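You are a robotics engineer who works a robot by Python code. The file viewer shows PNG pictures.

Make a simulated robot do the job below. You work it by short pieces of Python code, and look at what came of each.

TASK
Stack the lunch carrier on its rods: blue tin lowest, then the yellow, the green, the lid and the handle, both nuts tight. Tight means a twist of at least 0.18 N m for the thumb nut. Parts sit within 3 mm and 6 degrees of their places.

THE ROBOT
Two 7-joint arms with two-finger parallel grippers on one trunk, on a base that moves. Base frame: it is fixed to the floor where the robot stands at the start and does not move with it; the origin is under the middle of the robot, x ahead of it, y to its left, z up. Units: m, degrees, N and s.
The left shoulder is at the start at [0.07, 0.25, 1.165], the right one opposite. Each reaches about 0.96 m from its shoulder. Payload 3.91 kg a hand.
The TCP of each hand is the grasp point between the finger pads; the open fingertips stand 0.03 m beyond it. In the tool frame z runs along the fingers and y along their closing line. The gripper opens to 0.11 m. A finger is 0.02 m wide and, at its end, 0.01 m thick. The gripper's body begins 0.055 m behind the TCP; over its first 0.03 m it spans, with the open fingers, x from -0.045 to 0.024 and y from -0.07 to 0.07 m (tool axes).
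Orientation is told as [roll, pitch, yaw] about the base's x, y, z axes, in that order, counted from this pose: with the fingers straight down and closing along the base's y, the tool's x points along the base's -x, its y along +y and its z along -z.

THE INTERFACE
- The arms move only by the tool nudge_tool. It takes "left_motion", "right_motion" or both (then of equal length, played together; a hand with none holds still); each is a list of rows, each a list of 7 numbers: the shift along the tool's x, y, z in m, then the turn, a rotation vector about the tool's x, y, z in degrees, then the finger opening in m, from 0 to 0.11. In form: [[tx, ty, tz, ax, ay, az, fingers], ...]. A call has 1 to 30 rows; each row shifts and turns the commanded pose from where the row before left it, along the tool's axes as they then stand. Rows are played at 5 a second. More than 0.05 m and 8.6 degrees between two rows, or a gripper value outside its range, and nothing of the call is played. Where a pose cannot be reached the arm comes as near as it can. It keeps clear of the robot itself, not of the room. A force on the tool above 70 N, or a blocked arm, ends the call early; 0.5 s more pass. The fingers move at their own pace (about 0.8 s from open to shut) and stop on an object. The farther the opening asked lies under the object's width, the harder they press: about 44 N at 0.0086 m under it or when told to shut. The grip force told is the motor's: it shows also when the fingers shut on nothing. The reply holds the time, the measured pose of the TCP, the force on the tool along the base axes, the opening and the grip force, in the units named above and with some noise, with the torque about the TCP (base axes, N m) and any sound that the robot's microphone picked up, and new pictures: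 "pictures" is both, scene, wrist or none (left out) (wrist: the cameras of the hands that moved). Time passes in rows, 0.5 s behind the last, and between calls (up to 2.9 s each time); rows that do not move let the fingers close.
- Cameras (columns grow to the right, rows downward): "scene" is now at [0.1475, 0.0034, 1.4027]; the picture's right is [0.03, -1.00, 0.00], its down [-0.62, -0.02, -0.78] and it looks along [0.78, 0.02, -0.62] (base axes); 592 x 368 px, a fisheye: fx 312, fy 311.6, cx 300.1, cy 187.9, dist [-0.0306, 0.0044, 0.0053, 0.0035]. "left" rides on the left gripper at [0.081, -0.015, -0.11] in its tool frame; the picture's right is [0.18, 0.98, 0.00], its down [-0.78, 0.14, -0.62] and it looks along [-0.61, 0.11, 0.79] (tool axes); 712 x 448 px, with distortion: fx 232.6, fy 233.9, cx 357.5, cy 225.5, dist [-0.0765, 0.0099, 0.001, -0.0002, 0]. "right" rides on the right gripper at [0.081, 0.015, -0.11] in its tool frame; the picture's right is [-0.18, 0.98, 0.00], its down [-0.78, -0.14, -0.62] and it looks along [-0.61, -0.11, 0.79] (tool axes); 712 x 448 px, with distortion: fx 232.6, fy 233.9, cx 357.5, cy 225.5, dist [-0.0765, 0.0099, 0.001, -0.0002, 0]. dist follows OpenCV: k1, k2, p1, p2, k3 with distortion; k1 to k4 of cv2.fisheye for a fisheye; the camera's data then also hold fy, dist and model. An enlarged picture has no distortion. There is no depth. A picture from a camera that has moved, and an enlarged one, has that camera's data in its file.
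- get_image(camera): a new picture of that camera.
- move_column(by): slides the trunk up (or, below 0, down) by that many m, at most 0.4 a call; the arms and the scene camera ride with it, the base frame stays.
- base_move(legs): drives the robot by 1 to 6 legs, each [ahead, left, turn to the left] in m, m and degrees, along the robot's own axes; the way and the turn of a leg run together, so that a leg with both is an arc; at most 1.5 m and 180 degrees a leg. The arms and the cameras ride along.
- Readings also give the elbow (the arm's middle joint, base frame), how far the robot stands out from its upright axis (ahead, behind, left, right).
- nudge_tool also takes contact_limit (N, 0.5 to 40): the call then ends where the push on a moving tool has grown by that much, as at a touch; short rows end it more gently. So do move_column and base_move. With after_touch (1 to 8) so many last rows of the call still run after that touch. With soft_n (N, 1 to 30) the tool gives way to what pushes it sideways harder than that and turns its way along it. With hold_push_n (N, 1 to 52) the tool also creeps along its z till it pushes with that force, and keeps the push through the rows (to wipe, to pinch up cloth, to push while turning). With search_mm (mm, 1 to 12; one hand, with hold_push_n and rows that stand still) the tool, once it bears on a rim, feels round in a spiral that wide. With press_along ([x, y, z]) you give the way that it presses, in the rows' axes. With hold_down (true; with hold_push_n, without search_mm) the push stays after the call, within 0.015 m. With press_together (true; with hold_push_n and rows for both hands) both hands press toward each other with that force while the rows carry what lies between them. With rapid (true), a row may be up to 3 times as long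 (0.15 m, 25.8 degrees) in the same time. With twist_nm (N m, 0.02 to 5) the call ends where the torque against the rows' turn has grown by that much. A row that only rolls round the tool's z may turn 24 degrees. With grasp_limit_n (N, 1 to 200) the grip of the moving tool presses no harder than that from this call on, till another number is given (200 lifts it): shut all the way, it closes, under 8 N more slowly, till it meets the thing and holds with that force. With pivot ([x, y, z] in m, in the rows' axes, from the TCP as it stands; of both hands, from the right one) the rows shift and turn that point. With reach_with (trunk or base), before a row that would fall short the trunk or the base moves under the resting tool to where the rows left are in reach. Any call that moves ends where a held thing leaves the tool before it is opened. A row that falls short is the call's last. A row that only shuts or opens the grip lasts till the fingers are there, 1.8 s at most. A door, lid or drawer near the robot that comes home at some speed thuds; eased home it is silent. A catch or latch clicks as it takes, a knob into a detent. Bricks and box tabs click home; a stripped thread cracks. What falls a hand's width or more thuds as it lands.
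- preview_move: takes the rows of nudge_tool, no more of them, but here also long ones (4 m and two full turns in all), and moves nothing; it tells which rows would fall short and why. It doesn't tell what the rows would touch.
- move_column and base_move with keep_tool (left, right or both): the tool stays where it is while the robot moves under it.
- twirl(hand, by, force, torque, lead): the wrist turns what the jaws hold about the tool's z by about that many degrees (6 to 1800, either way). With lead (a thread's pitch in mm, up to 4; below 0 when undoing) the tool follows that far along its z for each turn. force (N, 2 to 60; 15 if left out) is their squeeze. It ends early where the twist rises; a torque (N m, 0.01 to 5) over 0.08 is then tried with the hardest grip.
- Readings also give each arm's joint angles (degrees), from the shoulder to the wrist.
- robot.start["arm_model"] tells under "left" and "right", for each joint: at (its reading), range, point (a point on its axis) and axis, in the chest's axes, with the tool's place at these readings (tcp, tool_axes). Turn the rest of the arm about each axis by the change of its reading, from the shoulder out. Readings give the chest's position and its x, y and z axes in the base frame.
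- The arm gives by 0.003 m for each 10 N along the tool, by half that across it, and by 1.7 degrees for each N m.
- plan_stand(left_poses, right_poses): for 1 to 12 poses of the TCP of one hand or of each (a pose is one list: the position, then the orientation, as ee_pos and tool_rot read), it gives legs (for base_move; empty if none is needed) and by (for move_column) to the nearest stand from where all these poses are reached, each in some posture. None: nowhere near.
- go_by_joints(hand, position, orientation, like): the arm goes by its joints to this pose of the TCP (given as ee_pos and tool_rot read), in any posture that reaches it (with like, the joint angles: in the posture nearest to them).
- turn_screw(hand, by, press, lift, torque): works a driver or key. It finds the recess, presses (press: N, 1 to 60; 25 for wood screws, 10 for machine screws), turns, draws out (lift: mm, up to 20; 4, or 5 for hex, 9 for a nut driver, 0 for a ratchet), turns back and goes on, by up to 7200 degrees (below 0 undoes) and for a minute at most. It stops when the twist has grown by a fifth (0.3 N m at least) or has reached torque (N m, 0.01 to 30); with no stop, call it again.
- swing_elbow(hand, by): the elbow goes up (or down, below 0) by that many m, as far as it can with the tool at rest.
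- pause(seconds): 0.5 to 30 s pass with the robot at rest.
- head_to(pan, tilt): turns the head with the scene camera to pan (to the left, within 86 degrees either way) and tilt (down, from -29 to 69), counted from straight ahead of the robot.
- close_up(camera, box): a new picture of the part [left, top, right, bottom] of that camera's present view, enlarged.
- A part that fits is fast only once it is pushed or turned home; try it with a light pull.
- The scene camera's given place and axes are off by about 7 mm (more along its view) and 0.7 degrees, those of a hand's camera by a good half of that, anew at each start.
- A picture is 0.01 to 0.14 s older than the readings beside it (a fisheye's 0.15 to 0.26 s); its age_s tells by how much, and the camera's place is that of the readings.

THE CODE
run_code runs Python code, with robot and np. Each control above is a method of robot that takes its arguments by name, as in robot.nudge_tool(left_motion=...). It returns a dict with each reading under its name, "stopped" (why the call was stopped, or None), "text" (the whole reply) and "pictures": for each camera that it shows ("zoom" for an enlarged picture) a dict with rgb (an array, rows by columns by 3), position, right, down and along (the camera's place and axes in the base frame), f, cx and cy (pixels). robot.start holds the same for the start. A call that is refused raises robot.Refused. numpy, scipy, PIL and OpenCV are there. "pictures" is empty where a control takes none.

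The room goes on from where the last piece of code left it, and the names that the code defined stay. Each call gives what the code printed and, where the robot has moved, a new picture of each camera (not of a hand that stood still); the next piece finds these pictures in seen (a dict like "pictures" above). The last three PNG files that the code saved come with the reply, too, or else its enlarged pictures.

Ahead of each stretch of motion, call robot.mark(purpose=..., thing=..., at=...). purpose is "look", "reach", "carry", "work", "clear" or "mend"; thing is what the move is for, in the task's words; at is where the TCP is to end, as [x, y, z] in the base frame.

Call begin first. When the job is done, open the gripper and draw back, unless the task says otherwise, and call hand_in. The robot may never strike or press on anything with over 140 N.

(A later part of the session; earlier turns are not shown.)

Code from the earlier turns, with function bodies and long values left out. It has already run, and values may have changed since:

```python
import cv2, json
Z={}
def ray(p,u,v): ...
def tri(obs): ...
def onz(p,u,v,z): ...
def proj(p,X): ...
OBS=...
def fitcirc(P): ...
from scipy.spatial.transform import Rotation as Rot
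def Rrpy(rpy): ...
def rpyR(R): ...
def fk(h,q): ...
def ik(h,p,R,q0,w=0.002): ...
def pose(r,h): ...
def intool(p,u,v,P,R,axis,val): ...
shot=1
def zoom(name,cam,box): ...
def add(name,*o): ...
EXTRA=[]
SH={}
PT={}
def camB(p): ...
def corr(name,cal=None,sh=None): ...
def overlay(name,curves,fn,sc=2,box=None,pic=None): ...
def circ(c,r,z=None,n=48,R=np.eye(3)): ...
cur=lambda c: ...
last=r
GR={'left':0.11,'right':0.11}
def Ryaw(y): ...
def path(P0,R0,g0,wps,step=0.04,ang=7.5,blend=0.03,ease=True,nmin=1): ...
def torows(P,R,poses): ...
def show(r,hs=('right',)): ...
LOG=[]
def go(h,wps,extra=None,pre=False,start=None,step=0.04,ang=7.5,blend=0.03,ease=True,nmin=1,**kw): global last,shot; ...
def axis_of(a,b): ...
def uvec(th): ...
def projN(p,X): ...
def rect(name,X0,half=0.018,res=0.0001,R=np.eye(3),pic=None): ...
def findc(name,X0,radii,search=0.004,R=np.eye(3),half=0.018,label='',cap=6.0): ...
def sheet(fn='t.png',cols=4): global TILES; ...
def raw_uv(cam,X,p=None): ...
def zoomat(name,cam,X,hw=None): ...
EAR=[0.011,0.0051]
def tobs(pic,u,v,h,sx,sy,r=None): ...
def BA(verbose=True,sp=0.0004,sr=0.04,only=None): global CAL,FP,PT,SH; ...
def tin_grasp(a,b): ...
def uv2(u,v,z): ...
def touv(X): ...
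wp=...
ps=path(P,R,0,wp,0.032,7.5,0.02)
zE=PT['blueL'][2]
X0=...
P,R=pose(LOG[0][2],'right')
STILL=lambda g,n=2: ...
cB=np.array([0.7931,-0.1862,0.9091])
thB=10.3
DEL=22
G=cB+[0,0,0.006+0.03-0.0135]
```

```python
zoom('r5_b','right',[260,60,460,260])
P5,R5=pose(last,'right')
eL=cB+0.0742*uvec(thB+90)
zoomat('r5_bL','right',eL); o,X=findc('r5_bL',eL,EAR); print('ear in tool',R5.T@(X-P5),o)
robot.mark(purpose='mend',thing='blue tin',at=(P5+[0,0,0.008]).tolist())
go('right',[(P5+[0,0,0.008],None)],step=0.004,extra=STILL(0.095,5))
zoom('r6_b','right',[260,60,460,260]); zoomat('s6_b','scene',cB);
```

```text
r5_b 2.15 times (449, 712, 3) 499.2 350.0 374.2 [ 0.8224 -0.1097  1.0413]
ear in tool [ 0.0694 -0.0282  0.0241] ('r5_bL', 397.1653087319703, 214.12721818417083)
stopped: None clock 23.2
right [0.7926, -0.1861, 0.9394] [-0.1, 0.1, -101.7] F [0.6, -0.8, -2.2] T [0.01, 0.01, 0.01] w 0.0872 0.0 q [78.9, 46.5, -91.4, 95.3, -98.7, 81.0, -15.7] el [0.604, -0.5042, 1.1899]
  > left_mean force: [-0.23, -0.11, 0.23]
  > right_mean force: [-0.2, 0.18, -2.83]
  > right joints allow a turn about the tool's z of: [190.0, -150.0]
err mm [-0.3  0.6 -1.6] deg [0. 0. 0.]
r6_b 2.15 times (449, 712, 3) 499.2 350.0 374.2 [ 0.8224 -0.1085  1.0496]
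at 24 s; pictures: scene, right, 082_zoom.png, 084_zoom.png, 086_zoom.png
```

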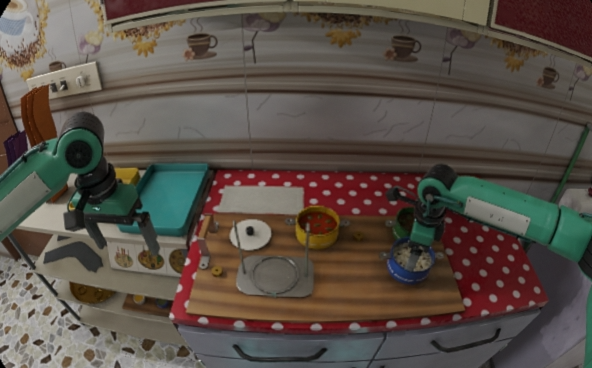

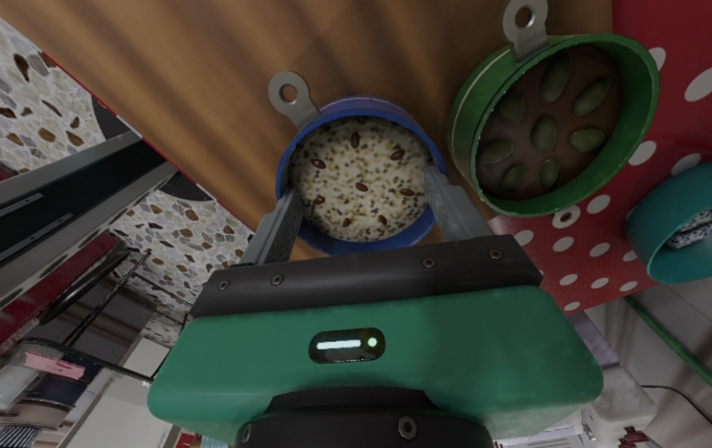

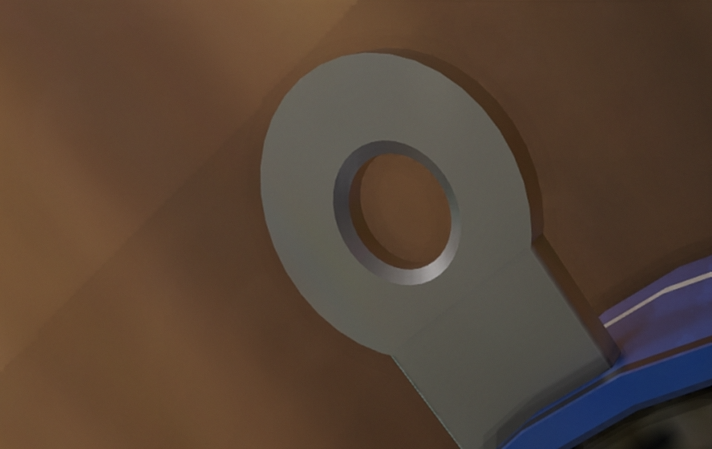

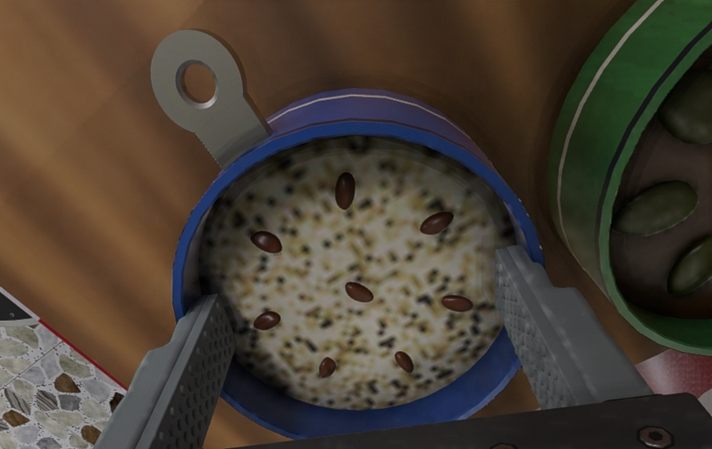

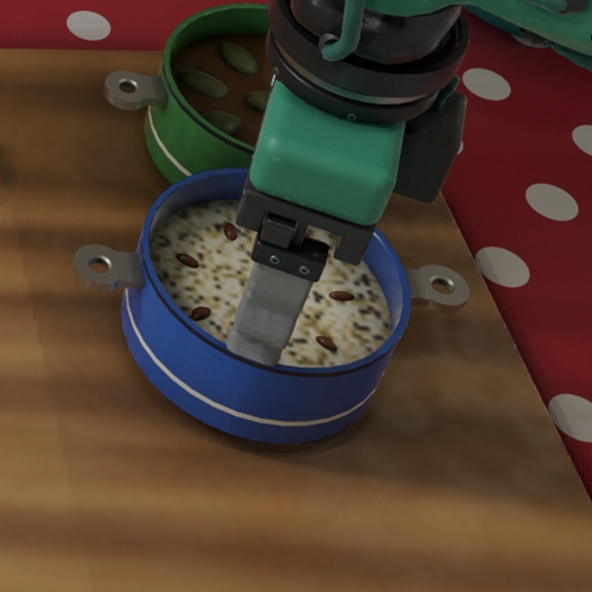

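```python
P6,R6=pose(last,'right')
def toolcam(name,P,R):
    p=corr(name); q=dict(p); q.update(position=R.T@(p['position']-P),right=R.T@p['right'],down=R.T@p['down'],along=R.T@p['along']); return q
T2=toolcam('s2_b',*pose(LOG[0][2],'right')); T4=toolcam('s4_b',*pose(LOG[2][2],'right')); T6=toolcam('s6_b',P6,R6)
X,e=tri([(T2,549,180),(T4,586,88),(T6,461,152)]); print('corner',X,e)
for uv in [(466,97),(437,203),(393,192)]:
    o,d=ray(T6,*uv); print(uv,[o+d*(X[a]-o[a])/d[a] for a in (0,1,2)])
def shift(a,b,box):
    A=cv2.cvtColor(Z[a]['rgb'],cv2.COLOR_RGB2GRAY)[box[1]:box[3],box[0]:box[2]].astype(np.float32); B=cv2.cvtColor(Z[b]['rgb'],cv2.COLOR_RGB2GRAY)[box[1]:box[3],box[0]:box[2]].astype(np.float32)
    return np.round(cv2.phaseCorrelate(A,B,cv2.createHanningWindow(A.shape[::-1],cv2.CV_32F))[0],2)
print(shift('r5_b','r6_b',[250,160,480,390]),shift('r5_b','r6_b',[140,20,280,170]))
zoom('r6_b2','right',[260,60,460,260]); print(shift('r6_b','r6_b2',[250,160,480,390]))
zoomat('l6_g','left',P6+[0,0,0.06],60); zoomat('s6_g','scene',P6+[0,0,0.09],45);
```

```text
corner [-0.0456 -0.0129 -0.088 ] [np.float64(3.0), np.float64(4.2), np.float64(1.2)]
(466, 97) [array([-0.0456,  0.0255, -0.0847]), array([-0.0388, -0.0129, -0.1162]), array([-0.0449,  0.0215, -0.088 ])]
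(437, 203) [array([-0.0456, -0.0109, -0.0587]), array([-0.0452, -0.0129, -0.0605]), array([-0.0396, -0.0424, -0.088 ])]
(393, 192) [array([-0.0456,  0.0899,  0.037 ]), array([-0.0293, -0.0129, -0.0588]), array([-0.0244, -0.0441, -0.088 ])]
[ 0.01 -0.03] [0.01 0.03]
r6_b2 2.15 times (449, 712, 3) 499.2 350.0 374.2 [ 0.8224 -0.1085  1.0496]
[-0.03 -0.  ]
Traceback (most recent call last):
  File "code32", line 14, in <module>
    zoomat('l6_g','left',P6+[0,0,0.06],60); zoomat('s6_g','scene',P6+[0,0,0.09],45);
    ~~~~~~^^^^^^^^^^^^^^^^^^^^^^^^^^^^^^^^
  File "code19", line 43, in zoomat
    r=robot.close_up(camera=cam,box=[int(max(0,u[0]-hw)),int(max(0,u[1]-hw)),int(min(W,u[0]+hw)),int(min(H,u[1]+hw))])
Refused: -40 is not a number from 0 to 712
at 26 s; pictures: 088_zoom.png
```

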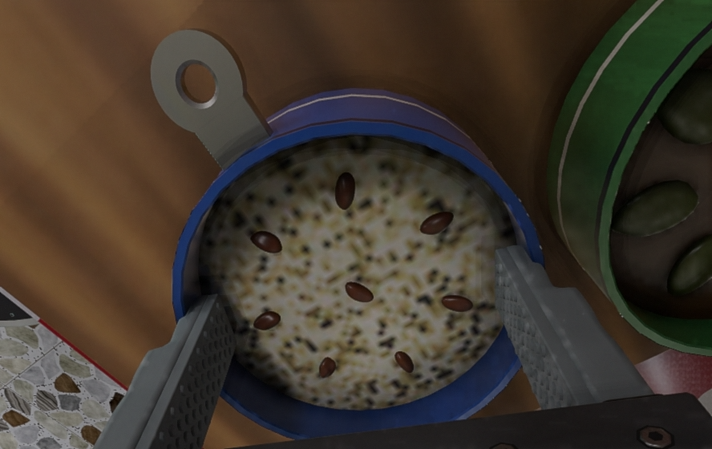

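```python
for k in ('greenL','greenR'):
    zoomat('r6_'+k,'right',PT[k]); o,X=findc('r6_'+k,PT[k],EAR,label=k); print(k,1000*(X-PT[k])); add(k,o)
TILES=[]
CMD={'right':(np.array([0.7931,-0.1862,0.9398]),Ryaw(thB-90-DEL))}
def goc(h,wps,**kw):
    r=go(h,wps,start=CMD[h],**kw)
    if r is None: return
    CMD[h]=(LOG[-1][1][0],LOG[-1][1][1]) if r['stopped'] is None else pose(r,h)
    return r
cr,thr=axis_of('rodLtip','rodRtip')
H=cr.copy(); H[2]=1.137
P,R=CMD['right']; a=touv(P); b=touv(H); print(a,b)
wp=[(P+[0,0,0.06],None),(uv2(a[0]-0.005,-0.30,1.10),None),(uv2(b[0]+0.004,-0.21,1.137),Ryaw(thr-90-DEL)),(H,None)]
goc('right',wp,pre=True,step=0.03,blend=0.02)
robot.mark(purpose='carry',thing='blue tin',at=[H[0],H[1],0.937])
goc('right',wp,step=0.03,blend=0.02,extra=STILL(0.095,2));
```

```text
greenL [-1.7  1.4  0. ]
greenR [-1.9  2.   0. ]
[ 0.7309 -0.3598  0.9398] [ 0.7083 -0.0281  1.137 ]
17 every row is in reach
stopped: None clock 34.9
right [0.6969, 0.1334, 1.1367] [0.1, -0.1, -99.8] F [0.2, 0.5, -2.8] T [-0.03, -0.01, -0.03] w 0.0872 0.0 q [95.0, 7.0, -84.3, 81.4, -86.3, 97.0, 7.7] el [0.654, -0.235, 1.2846]
  > left_mean force: [0.35, -0.11, -0.35]
  > right_mean force: [0.01, 0.32, -2.91]
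  > right joints allow a turn about the tool's z of: [160.0, -170.0]
err mm [ 0.3918  1.4648 -0.3   ] deg [-0.1154 -0.0818 -0.2549]
at 35 s; pictures: scene, right, 091_zoom.png, 093_zoom.png
```

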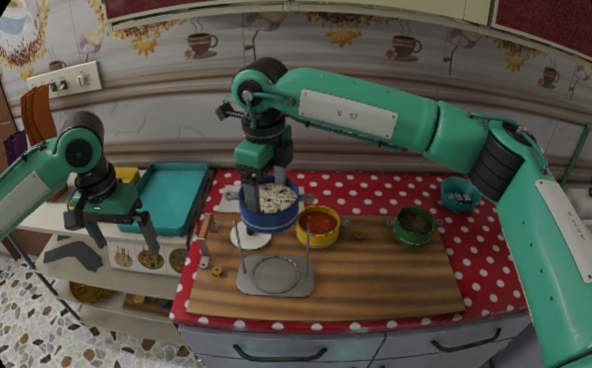

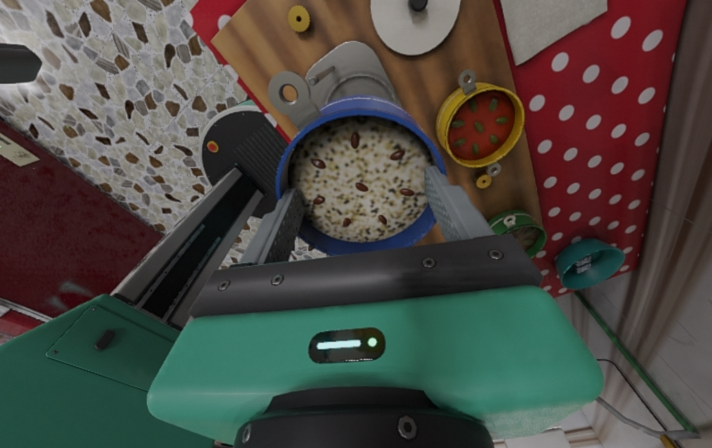

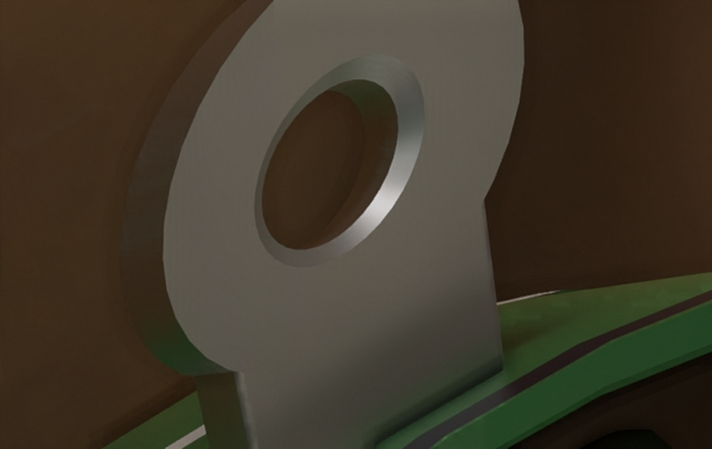

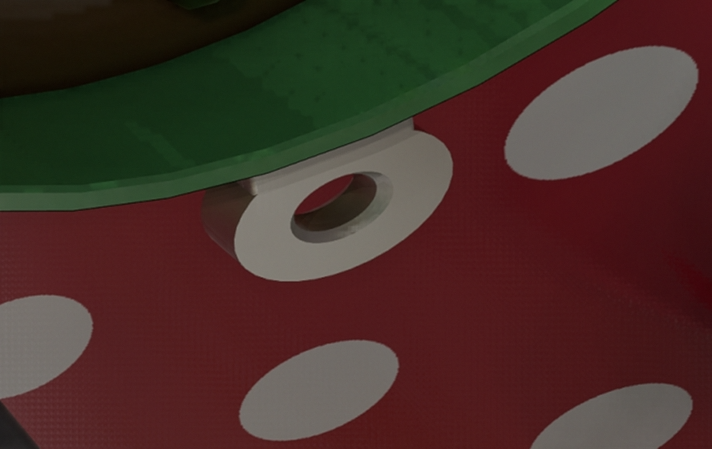

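```python
OBS['greenL']=[o for o in OBS['greenL'] if not o[0].startswith('r6')]; OBS['greenR']=[o for o in OBS['greenR'] if not o[0].startswith('r6')]
zoom('s7_a','scene',[222,168,322,268]); zoom('r7_a','right',[262,52,352,122]); zoom('l7_a','left',[0,130,215,300])
```

```text
s7_a 5.66 times (592, 592, 3) 1764.4 464.1 115.7 [ 0.2824 -0.0308  1.4841]
r7_a 5.72 times (449, 712, 3) 1329.7 661.1 1046.9 [0.7226 0.2105 1.2462]
l7_a 2.27 times (449, 712, 3) 528.1 958.4 254.6 [0.4369 0.3102 1.23  ]
at 37 s; pictures: 097_zoom.png, 098_zoom.png, 099_zoom.png
```

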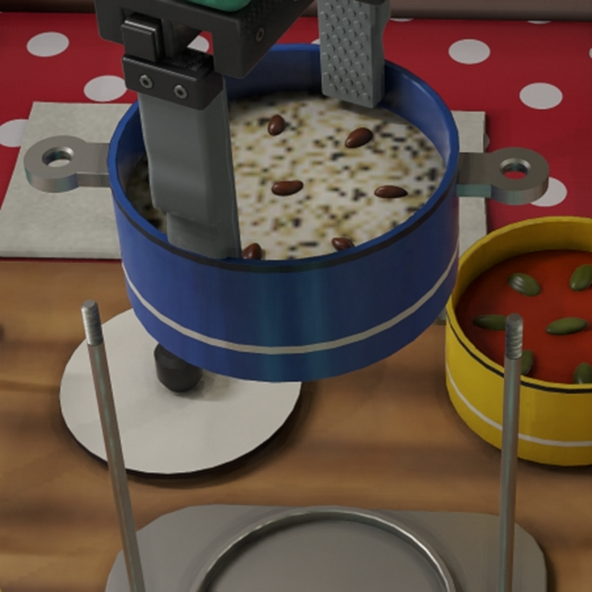

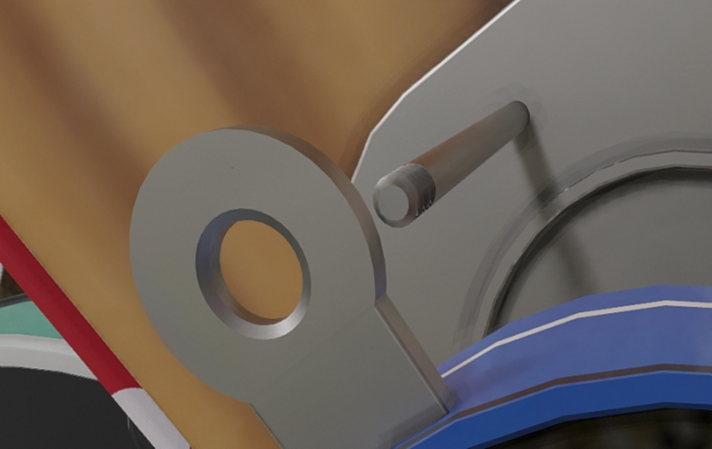

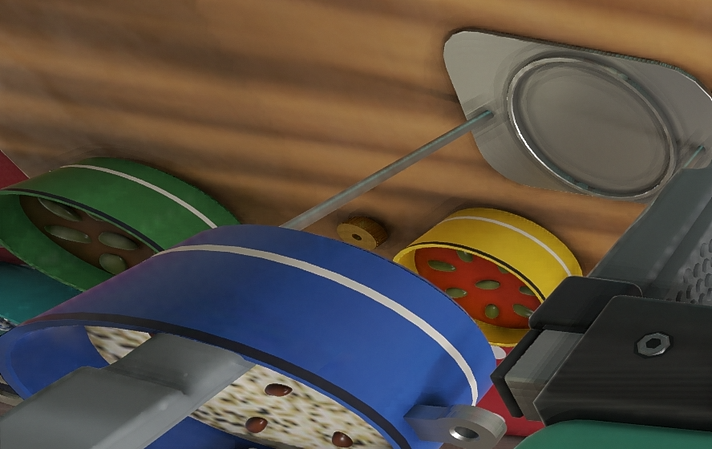

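```python
NUT=[0.0135,0.0033]
def auto(name,cam,k,radii=None,X0=None,search=0.004,store=True,new=True):
    X0=PT[k] if X0 is None else X0
    if new: zoomat(name,cam,X0)
    o,X=findc(name,X0,radii or (NUT if 'nut' in k else EAR),search=search,label=k)
    if store: add(k,o)
    print(k,name,np.round(1000*(X-X0),1)); return X
for k in ('nut1','nut2','yelL','yelR'): auto('r7_'+k,'right',k)
for k in ('nut1','nut2','yelR','hh1'): auto('s7_'+k,'scene',k)
for k in ('nut2','hh1'): auto('l7_'+k,'left',k,search=0.005)
P7,R7=CMD['right']
eL=P7+R7@[0.0688,-0.0278,0.0232]; eR=P7+R7@[-0.0688,0.0278,0.0232]
auto('s7_a','scene','bL7',X0=eL,new=False); auto('s7_a','scene','bR7',X0=eR,new=False); auto('r7_a','right','bL7',X0=eL,new=False); auto('l7_bL','left','bL7',X0=eL,search=0.007)
for n,k in (('r7_a','rodLtip'),('s7_a','rodLtip'),('s7_a','rodRtip'),('s1_base','rodLtip'),('s1_base','rodRtip'),('r1_base','rodLtip')):
    o,X=findc(n,PT[k],[0.0019],search=0.003,half=0.009,label=k); print(k,o,np.round(1000*(X-PT[k]),1))
sheet(cols=5)
```

```text
nut1 r7_nut1 [-2.  -1.3  0. ]
nut2 r7_nut2 [-2.3 -0.7  0. ]
yelL r7_yelL [-1.8 -1.   0. ]
yelR r7_yelR [-2.1 -0.7  0. ]
nut1 s7_nut1 [-0.3  0.5  0. ]
nut2 s7_nut2 [-0.1 -0.1  0. ]
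yelR s7_yelR [0.1 0.2 0. ]
hh1 s7_hh1 [-0.4  0.3  0. ]
nut2 l7_nut2 [-2.2 -1.3  0. ]
hh1 l7_hh1 [-2.1 -0.5  0. ]
bL7 s7_a [-1.4  1.6  0. ]
bR7 s7_a [-0.4  2.6  0. ]
bL7 r7_a [-1.   0.5  0. ]
bL7 l7_bL [-3.9  1.3  0. ]
rodLtip ('r7_a', 392.68161956385774, 202.1109521220136) [-0.4 -0.7  0. ]
rodLtip ('s7_a', 88.33674698425727, 303.0470662069135) [0.5 0.8 0. ]
rodRtip ('s7_a', 514.414028977174, 316.4404453172398) [0.6 0.6 0. ]
rodLtip ('s1_base', 68.37078129758828, 62.57663861082787) [0.2 0.4 0. ]
rodRtip ('s1_base', 495.247805421349, 81.99421861954204) [-3.   1.5  0. ]
rodLtip ('r1_base', 608.7572633840216, 324.1676534525993) [ 0.2 -0.2  0. ]
at 54 s; pictures: t.png
```

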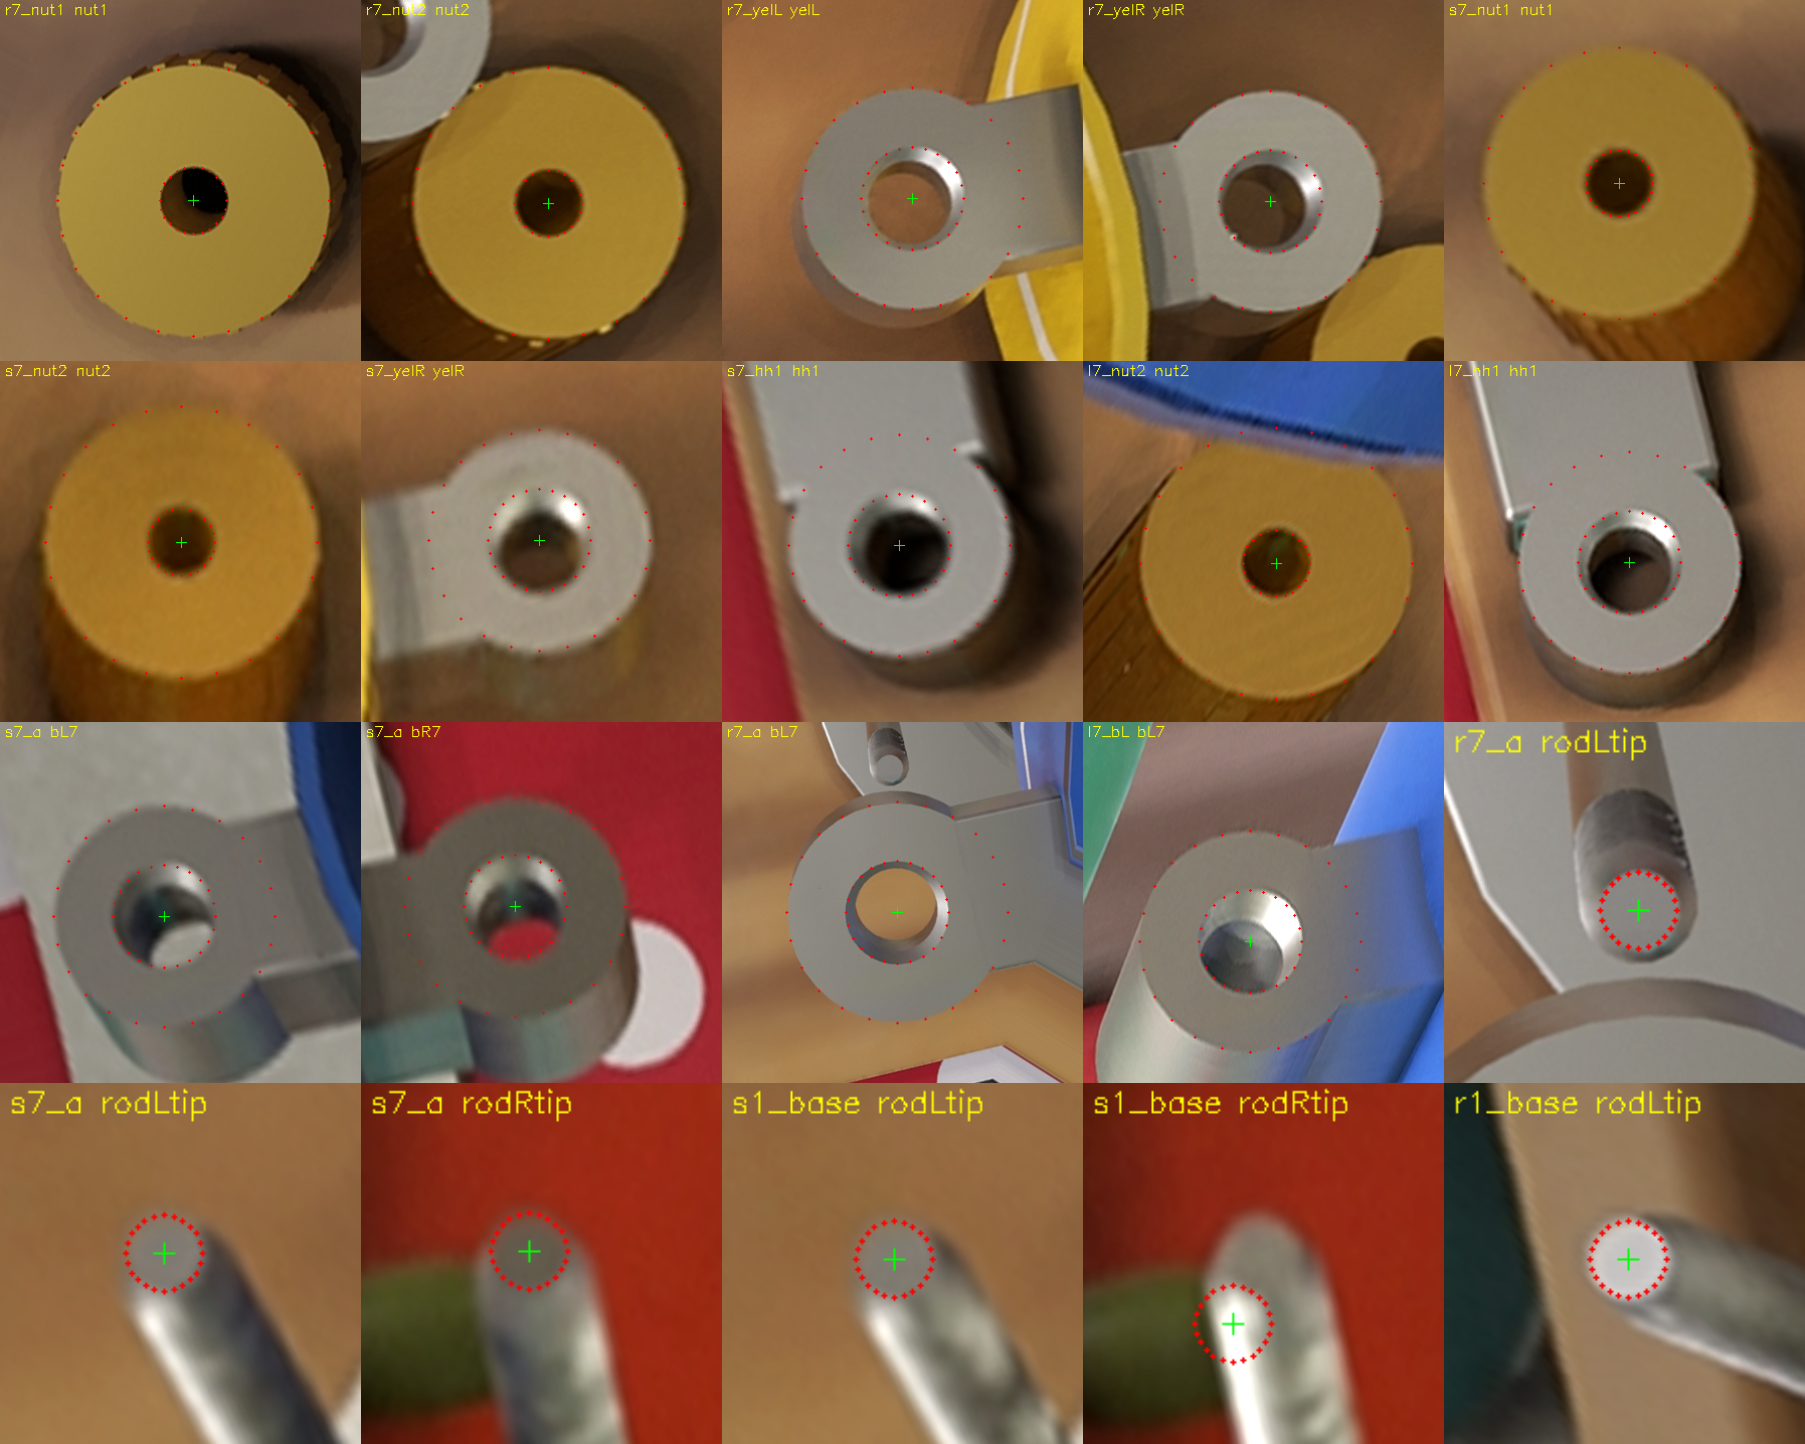

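```python
def setobs(k,o): OBS[k]=[x for x in OBS[k] if x[0]!=o[0]]+[o]
for k,o in (('rodLtip',('r7_a',392.7,202.1)),('rodLtip',('s7_a',88.4,303.2)),('rodRtip',('s7_a',514.6,316.8)),('rodLtip',('s1_base',68.5,62.8)),('rodLtip',('r1_base',608.8,324.2))): setobs(k,o)
u=proj(corr('s1_base'),PT['rodRtip']+[0.0006,0.0002,0]); setobs('rodRtip',('s1_base',u[0],u[1]))
o,X=findc('r7_a',PT['rodLfoot'],[0.003],search=0.003,half=0.009); print(o)
add('rodLfoot',('r7_a',515,116))
for n,k in (('s_base','rodLtip'),('s_base','rodRtip'),('r_b2','rodLtip'),('s1_y','rodRtip'),('l1_base','rodRtip'),('l_tins','rodRtip')):
    oo=[x for x in OBS[k] if x[0]==n][0]
    o,X=findc(n,onz(corr(n),oo[1],oo[2],PT[k][2]),[0.0019],search=0.0008,half=0.009,label=k); setobs(k,o)
sheet()
PT['bL7']=eL; PT['bR7']=eR
OBS['bR7']=OBS['bR7'][:1]
EXTRA.append(lambda X:np.r_[(np.linalg.norm(X['rodLtip']-X['rodRtip'])-np.linalg.norm(X['blueL']-X['blueR']))/0.0002,(np.linalg.norm(X['yelL']-X['yelR'])-np.linalg.norm(X['blueL']-X['blueR']))/0.0002])
BA(sp=0.0011,sr=0.08,only=['rodLtip','rodRtip','rodLfoot','rodRfoot','bL7','yelL','yelR','blueL','greenL','nut1'])
o=OBS['bR7'][0]; bR=onz(corr(o[0]),o[1],o[2],PT['bL7'][2]); print(bR,np.linalg.norm(bR-PT['bL7']),np.linalg.norm(PT['rodLtip']-PT['rodRtip']))
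print('L off',1000*touv(PT['bL7']-PT['rodLtip']),'R off',1000*touv(bR-PT['rodRtip']))
```

```text
('r7_a', 516.713808916887, 115.62044110650163)
cost 46.29085022550351 346 159 FP [9.5993 1.1748 0.1199]
scene [-1.1503  1.9701  6.9385] [ 0.3447  0.3725 -0.2933]
left [-0.4752  0.7552 -3.2919] [0.1441 0.186  0.0432]
right [-1.3437  3.1134 -2.4836] [ 0.0689 -0.227  -0.4254]
('left', 7) [ 1.31  0.21 -0.09] [ 0.002 -0.006  0.044]
('right', 7) [0.64 0.32 0.57] [ 0.015 -0.078 -0.01 ]
('scene', 7) [ 0.17 -0.15 -0.45] [ 0.008 -0.008 -0.   ]
rodLtip [0.6809 0.2038 1.046 ] [0.9 0.9 0.8]
rodRtip [0.7128 0.0593 1.0461] [0.7 0.6 0.9]
rodLfoot [0.6807 0.2038 0.867 ] [0.9 0.9 1. ]
rodRfoot [0.7128 0.0591 0.8665] [0.7 0.7 1. ]
bL7 [0.6797 0.2051 1.1127] [0.9 0.9 0.9]
yelL [0.8439 0.1372 0.9093] [0.8 0.8 0.9]
yelR [ 0.875  -0.0075  0.9093] [0.7 0.6 0.9]
blueL [ 0.7828 -0.1361  0.9093] [0.3 0.4 0.9]
greenL [ 0.9044 -0.1238  0.9091] [0.6 0.5 0.9]
nut1 [0.6626 0.2701 0.8752] [1. 1. 1.]
big {('knob', 'r_b2'): [1.2, 2.8]}
[0.7128 0.0612 1.1127] 0.14766213273209056 0.14800757611358126
L off [-0.8198  1.5678 66.75  ] R off [ 0.4787  1.9065 66.6456]
at 54 s; pictures: t.png
```

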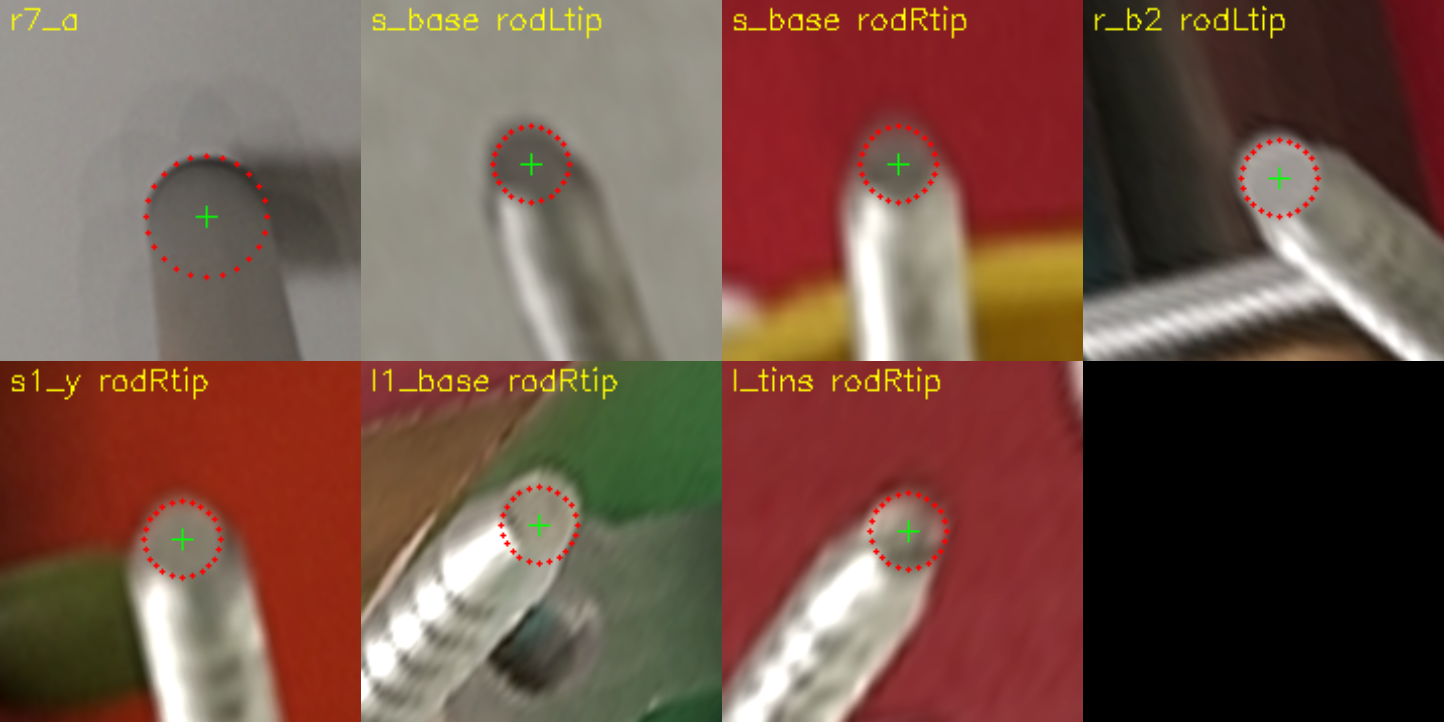

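```python
def Rz(d): return Rot.from_euler('z',d,degrees=True).as_matrix()
P,R=CMD['right']
T=P+uv2(0.00017,-0.00174,0); T[2]=1.081
goc('right',[(T,Rz(-0.5)@R)],step=0.02,extra=STILL(0.095,2))
zoom('s8_a','scene',[225,178,322,275]); zoom('r8_a','right',[252,62,332,122]); zoom('l8_a','left',[40,170,215,290]);
```

```text
stopped: None clock 57.1
right [0.6961, 0.1316, 1.081] [-0.1, 0.2, -100.1] F [-0.1, 0.3, -2.8] T [0.0, 0.0, 0.0] w 0.0872 0.0 q [90.8, 7.8, -87.0, 82.7, -89.7, 92.8, 8.3] el [0.6603, -0.2391, 1.2554]
  > left_mean force: [0.05, -0.38, 0.18]
  > right_mean force: [-0.17, -0.18, -2.62]
  > right joints allow a turn about the tool's z of: [160.0, -180.0]
err mm [-0.9652  1.3219  0.    ] deg [ 0.2144  0.0635 -0.0548]
s8_a 5.80 times (592, 592, 3) 1810.2 459.6 58.8 [ 0.2824 -0.0307  1.4841]
r8_a 6.65 times (449, 712, 3) 1546.9 813.2 1145.2 [0.7256 0.2092 1.1911]
l8_a 3.26 times (449, 712, 3) 758.6 1190.1 209.8 [0.437  0.3101 1.23  ]
at 58 s; pictures: scene, right, 123_zoom.png, 124_zoom.png, 125_zoom.png
```

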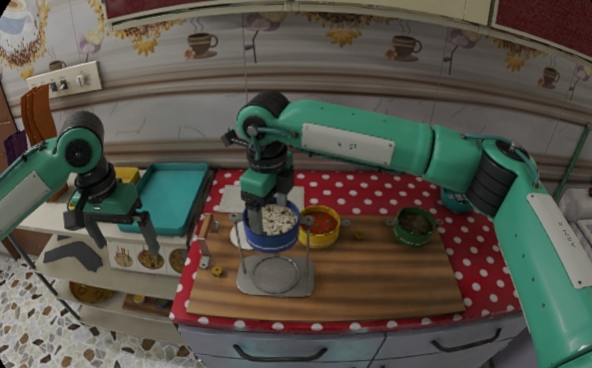

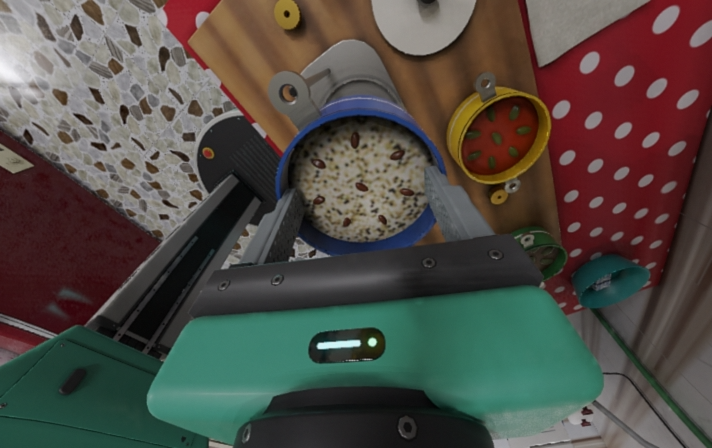

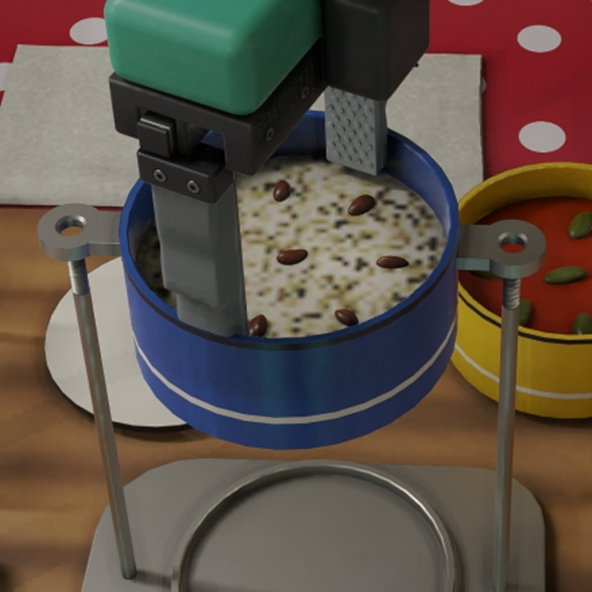

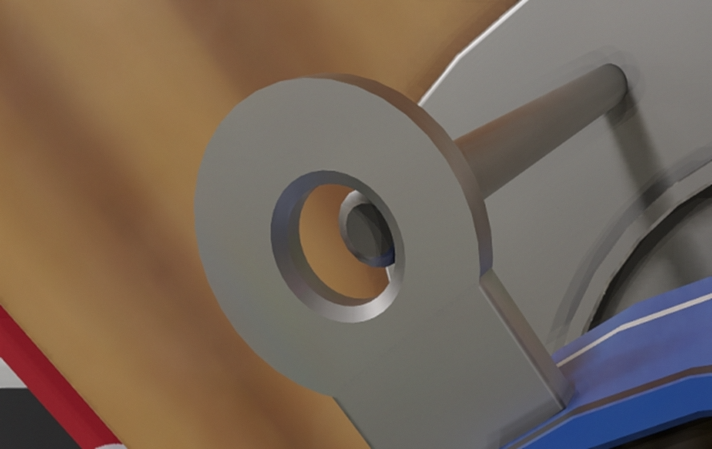

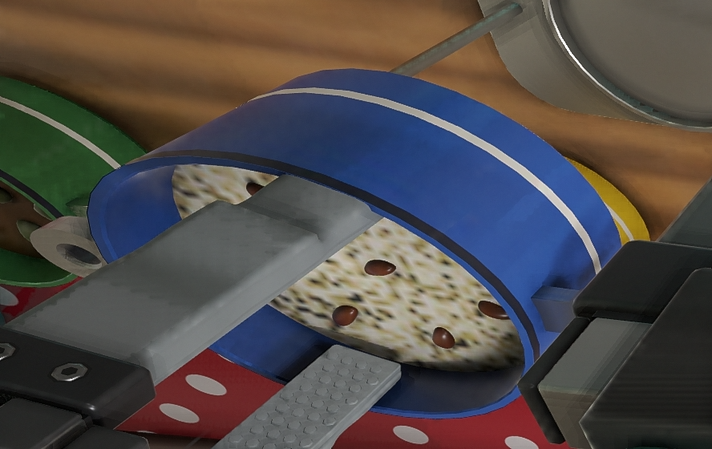

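```python
SH[('scene',8)]=SH[('scene',7)]; SH[('left',8)]=SH[('left',7)]; SH[('right',8)]=SH[('right',7)]
ze=1.0567
up=lambda X,z:np.array([X[0],X[1],z])
_,e=findc('r8_a',up(PT['rodLtip'],ze),EAR); t=onz(corr('r8_a'),366,231,PT['rodLtip'][2]); print('hand L',1000*touv(e-t))
for k in ('rodLtip','rodRtip'):
    _,e=findc('s8_a',up(PT[k],ze),EAR); print('scene',k,1000*touv(e-PT[k]))
_,e=findc('l8_a',up(PT['rodRtip'],ze),EAR); print('left R',1000*touv(e-PT['rodRtip']))
sheet()
overlay('s8_a',[(np.array([up(PT[k],z) for z in np.arange(0.8665,1.06,0.01)]),(255,0,0)) for k in ('rodLtip','rodRtip')],'a.png',2);
```

```text
hand L [ 0.3832 -0.071  10.7439]
scene rodLtip [ 1.664   0.5395 10.7439]
scene rodRtip [ 0.4347  0.1049 10.6395]
left R [ 0.4646 -1.5441 10.6395]
at 58 s; pictures: t.png, a.png
```

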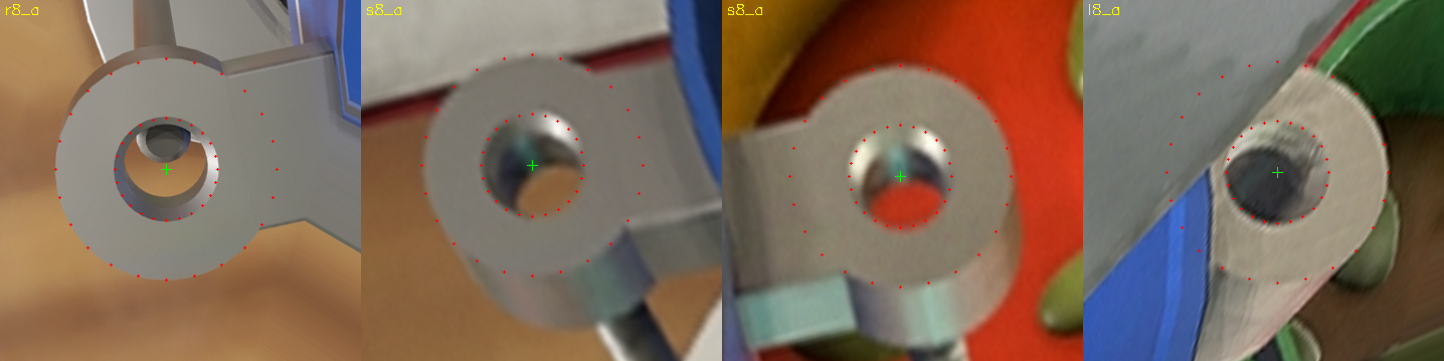

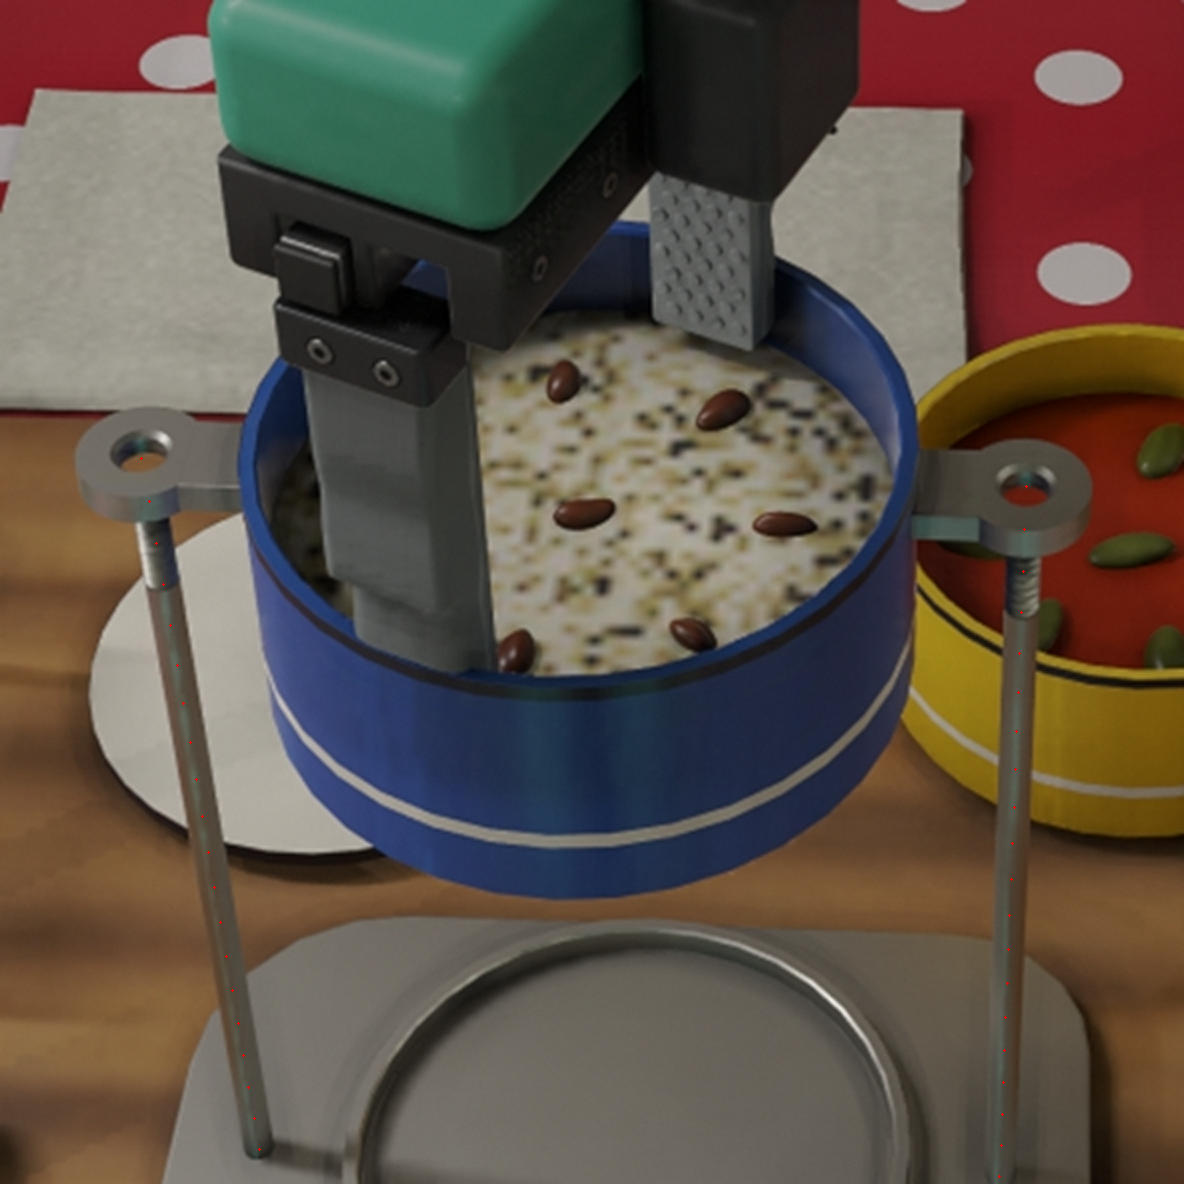

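```python
P,R=CMD['right']; RB=R.copy(); PB=P+uv2(-0.0003,0,0)
robot.mark(purpose='carry',thing='blue tin',at=[PB[0],PB[1],0.939])
goc('right',[(up(PB,1.078),None),(up(PB,0.936),None)],step=0.008,blend=0.001,contact_limit=5.0)
zoom('s9_a','scene',[225,205,322,302]); zoom('r9_a','right',[240,40,460,260]);
```

```text
stopped: None clock 64.2
right [0.697, 0.1305, 0.9398] [0.0, 0.2, -100.1] F [-0.5, 0.1, 4.3] T [-0.01, -0.01, -0.02] w 0.0872 0.0 q [80.5, 7.0, -94.2, 80.1, -98.6, 82.8, 7.1] el [0.6576, -0.2375, 1.1806]
  > right joints allow a turn about the tool's z of: [170.0, -170.0]
err mm [0.2271 0.2894 3.8   ] deg [ 0.1969 -0.035  -0.055 ]
s9_a 5.60 times (592, 592, 3) 1745.8 457.3 -96.1 [ 0.2815 -0.0314  1.4843]
r9_a 1.92 times (449, 712, 3) 447.4 371.7 381.6 [0.725  0.2096 1.0494]
at 65 s; pictures: scene, right, 128_zoom.png, 129_zoom.png
```

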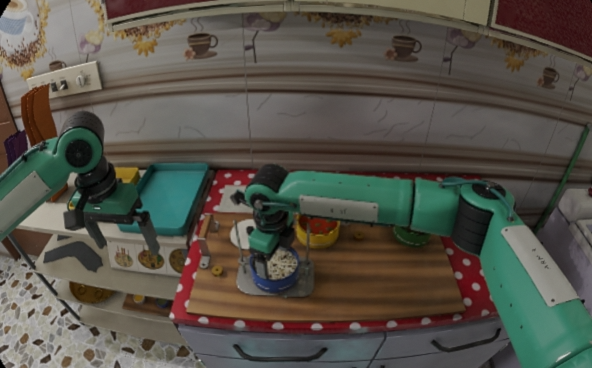

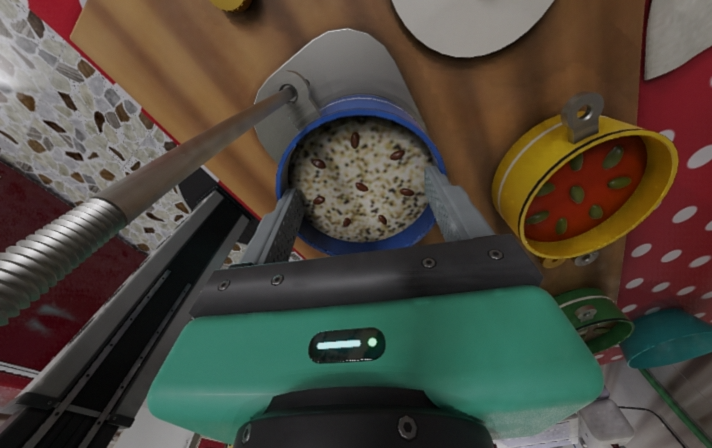

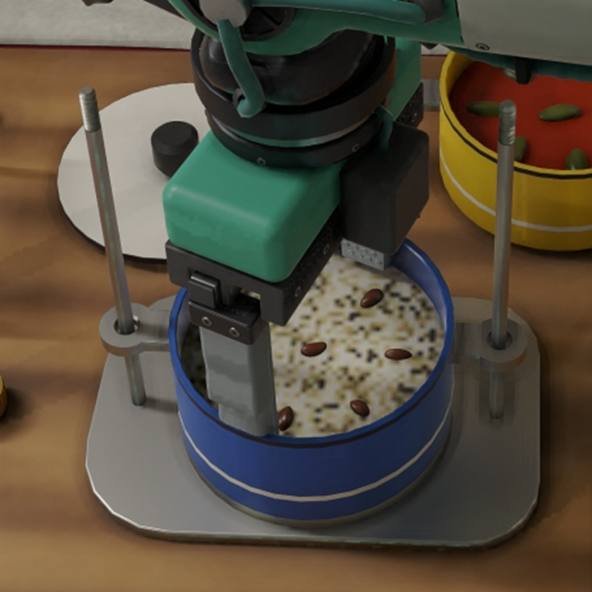

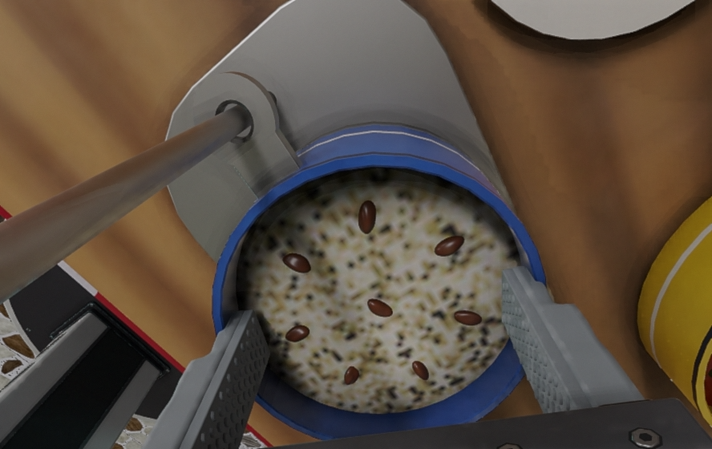

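```python
P,R=CMD['right']
robot.mark(purpose='clear',thing='blue tin',at=up(P,1.01).tolist())
def gorows(h,poses,extra=None,**kw):
    global last,shot
    P,R=CMD[h]; rows=torows(P,R,poses)+(extra or [])
    r=robot.nudge_tool(**{h+'_motion':rows},**kw); last=r; shot+=1; GR[h]=rows[-1][6]; LOG.append((h,poses[-1],r))
    show(r,(h,)); CMD[h]=(poses[-1][0],poses[-1][1]) if r['stopped'] is None else pose(r,h)
    p,R=pose(r,h); print('err mm',1000*(p-poses[-1][0]),'deg',np.degrees(Rot.from_matrix(R@poses[-1][1].T).as_rotvec())); return r
ps=[(up(P,0.939),R,0.068),(up(P,0.939),R,0.068)]+path(up(P,0.939),R,0.068,[(up(P,1.01),None)],step=0.03)
gorows('right',ps)
cY,thY=axis_of('yelL','yelR'); print(cY,thY)
G=cY+[0,0,0.006+0.03-0.0135]
robot.mark(purpose='reach',thing='yellow tin',at=G.tolist())
P,R=CMD['right']
goc('right',[(up(0.75*P+0.25*G,1.025),None),(up(G,1.0),Ryaw(thY-90-DEL)),(G,None)],step=0.03,blend=0.02,extra=STILL(0.068,1)+STILL(0.095,3));
```

```text
stopped: None clock 67.0
right [0.6961, 0.131, 1.0107] [-0.1, 0.0, -100.2] F [-0.8, 0.0, -0.8] T [-0.03, 0.03, 0.02] w 0.0681 0.0 q [86.6, 7.8, -91.5, 82.6, -93.3, 87.4, 8.1] el [0.661, -0.241, 1.2199]
  > right joints allow a turn about the tool's z of: [160.0, -180.0]
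err mm [-0.6729  0.7894  0.7   ] deg [ 0.0176  0.0984 -0.155 ]
[0.8595 0.0648 0.9093] 12.134390165059969
stopped: None clock 74.7
right [0.8589, 0.0659, 0.9336] [0.2, 0.1, -100.2] F [0.2, 0.0, -0.8] T [0.0, 0.04, 0.03] w 0.0871 0.1 q [81.2, 8.3, -93.0, 54.9, -95.1, 81.1, -19.5] el [0.6547, -0.2432, 1.1823]
  > left_mean force: [0.01, -0.07, 0.02]
  > right_mean force: [0.27, 0.37, -0.58]
  > right joints allow a turn about the tool's z of: [190.0, -150.0]
err mm [-0.5965  1.055   1.76  ] deg [ 0.0636 -0.2144 -0.3346]
at 75 s; pictures: scene, right
```

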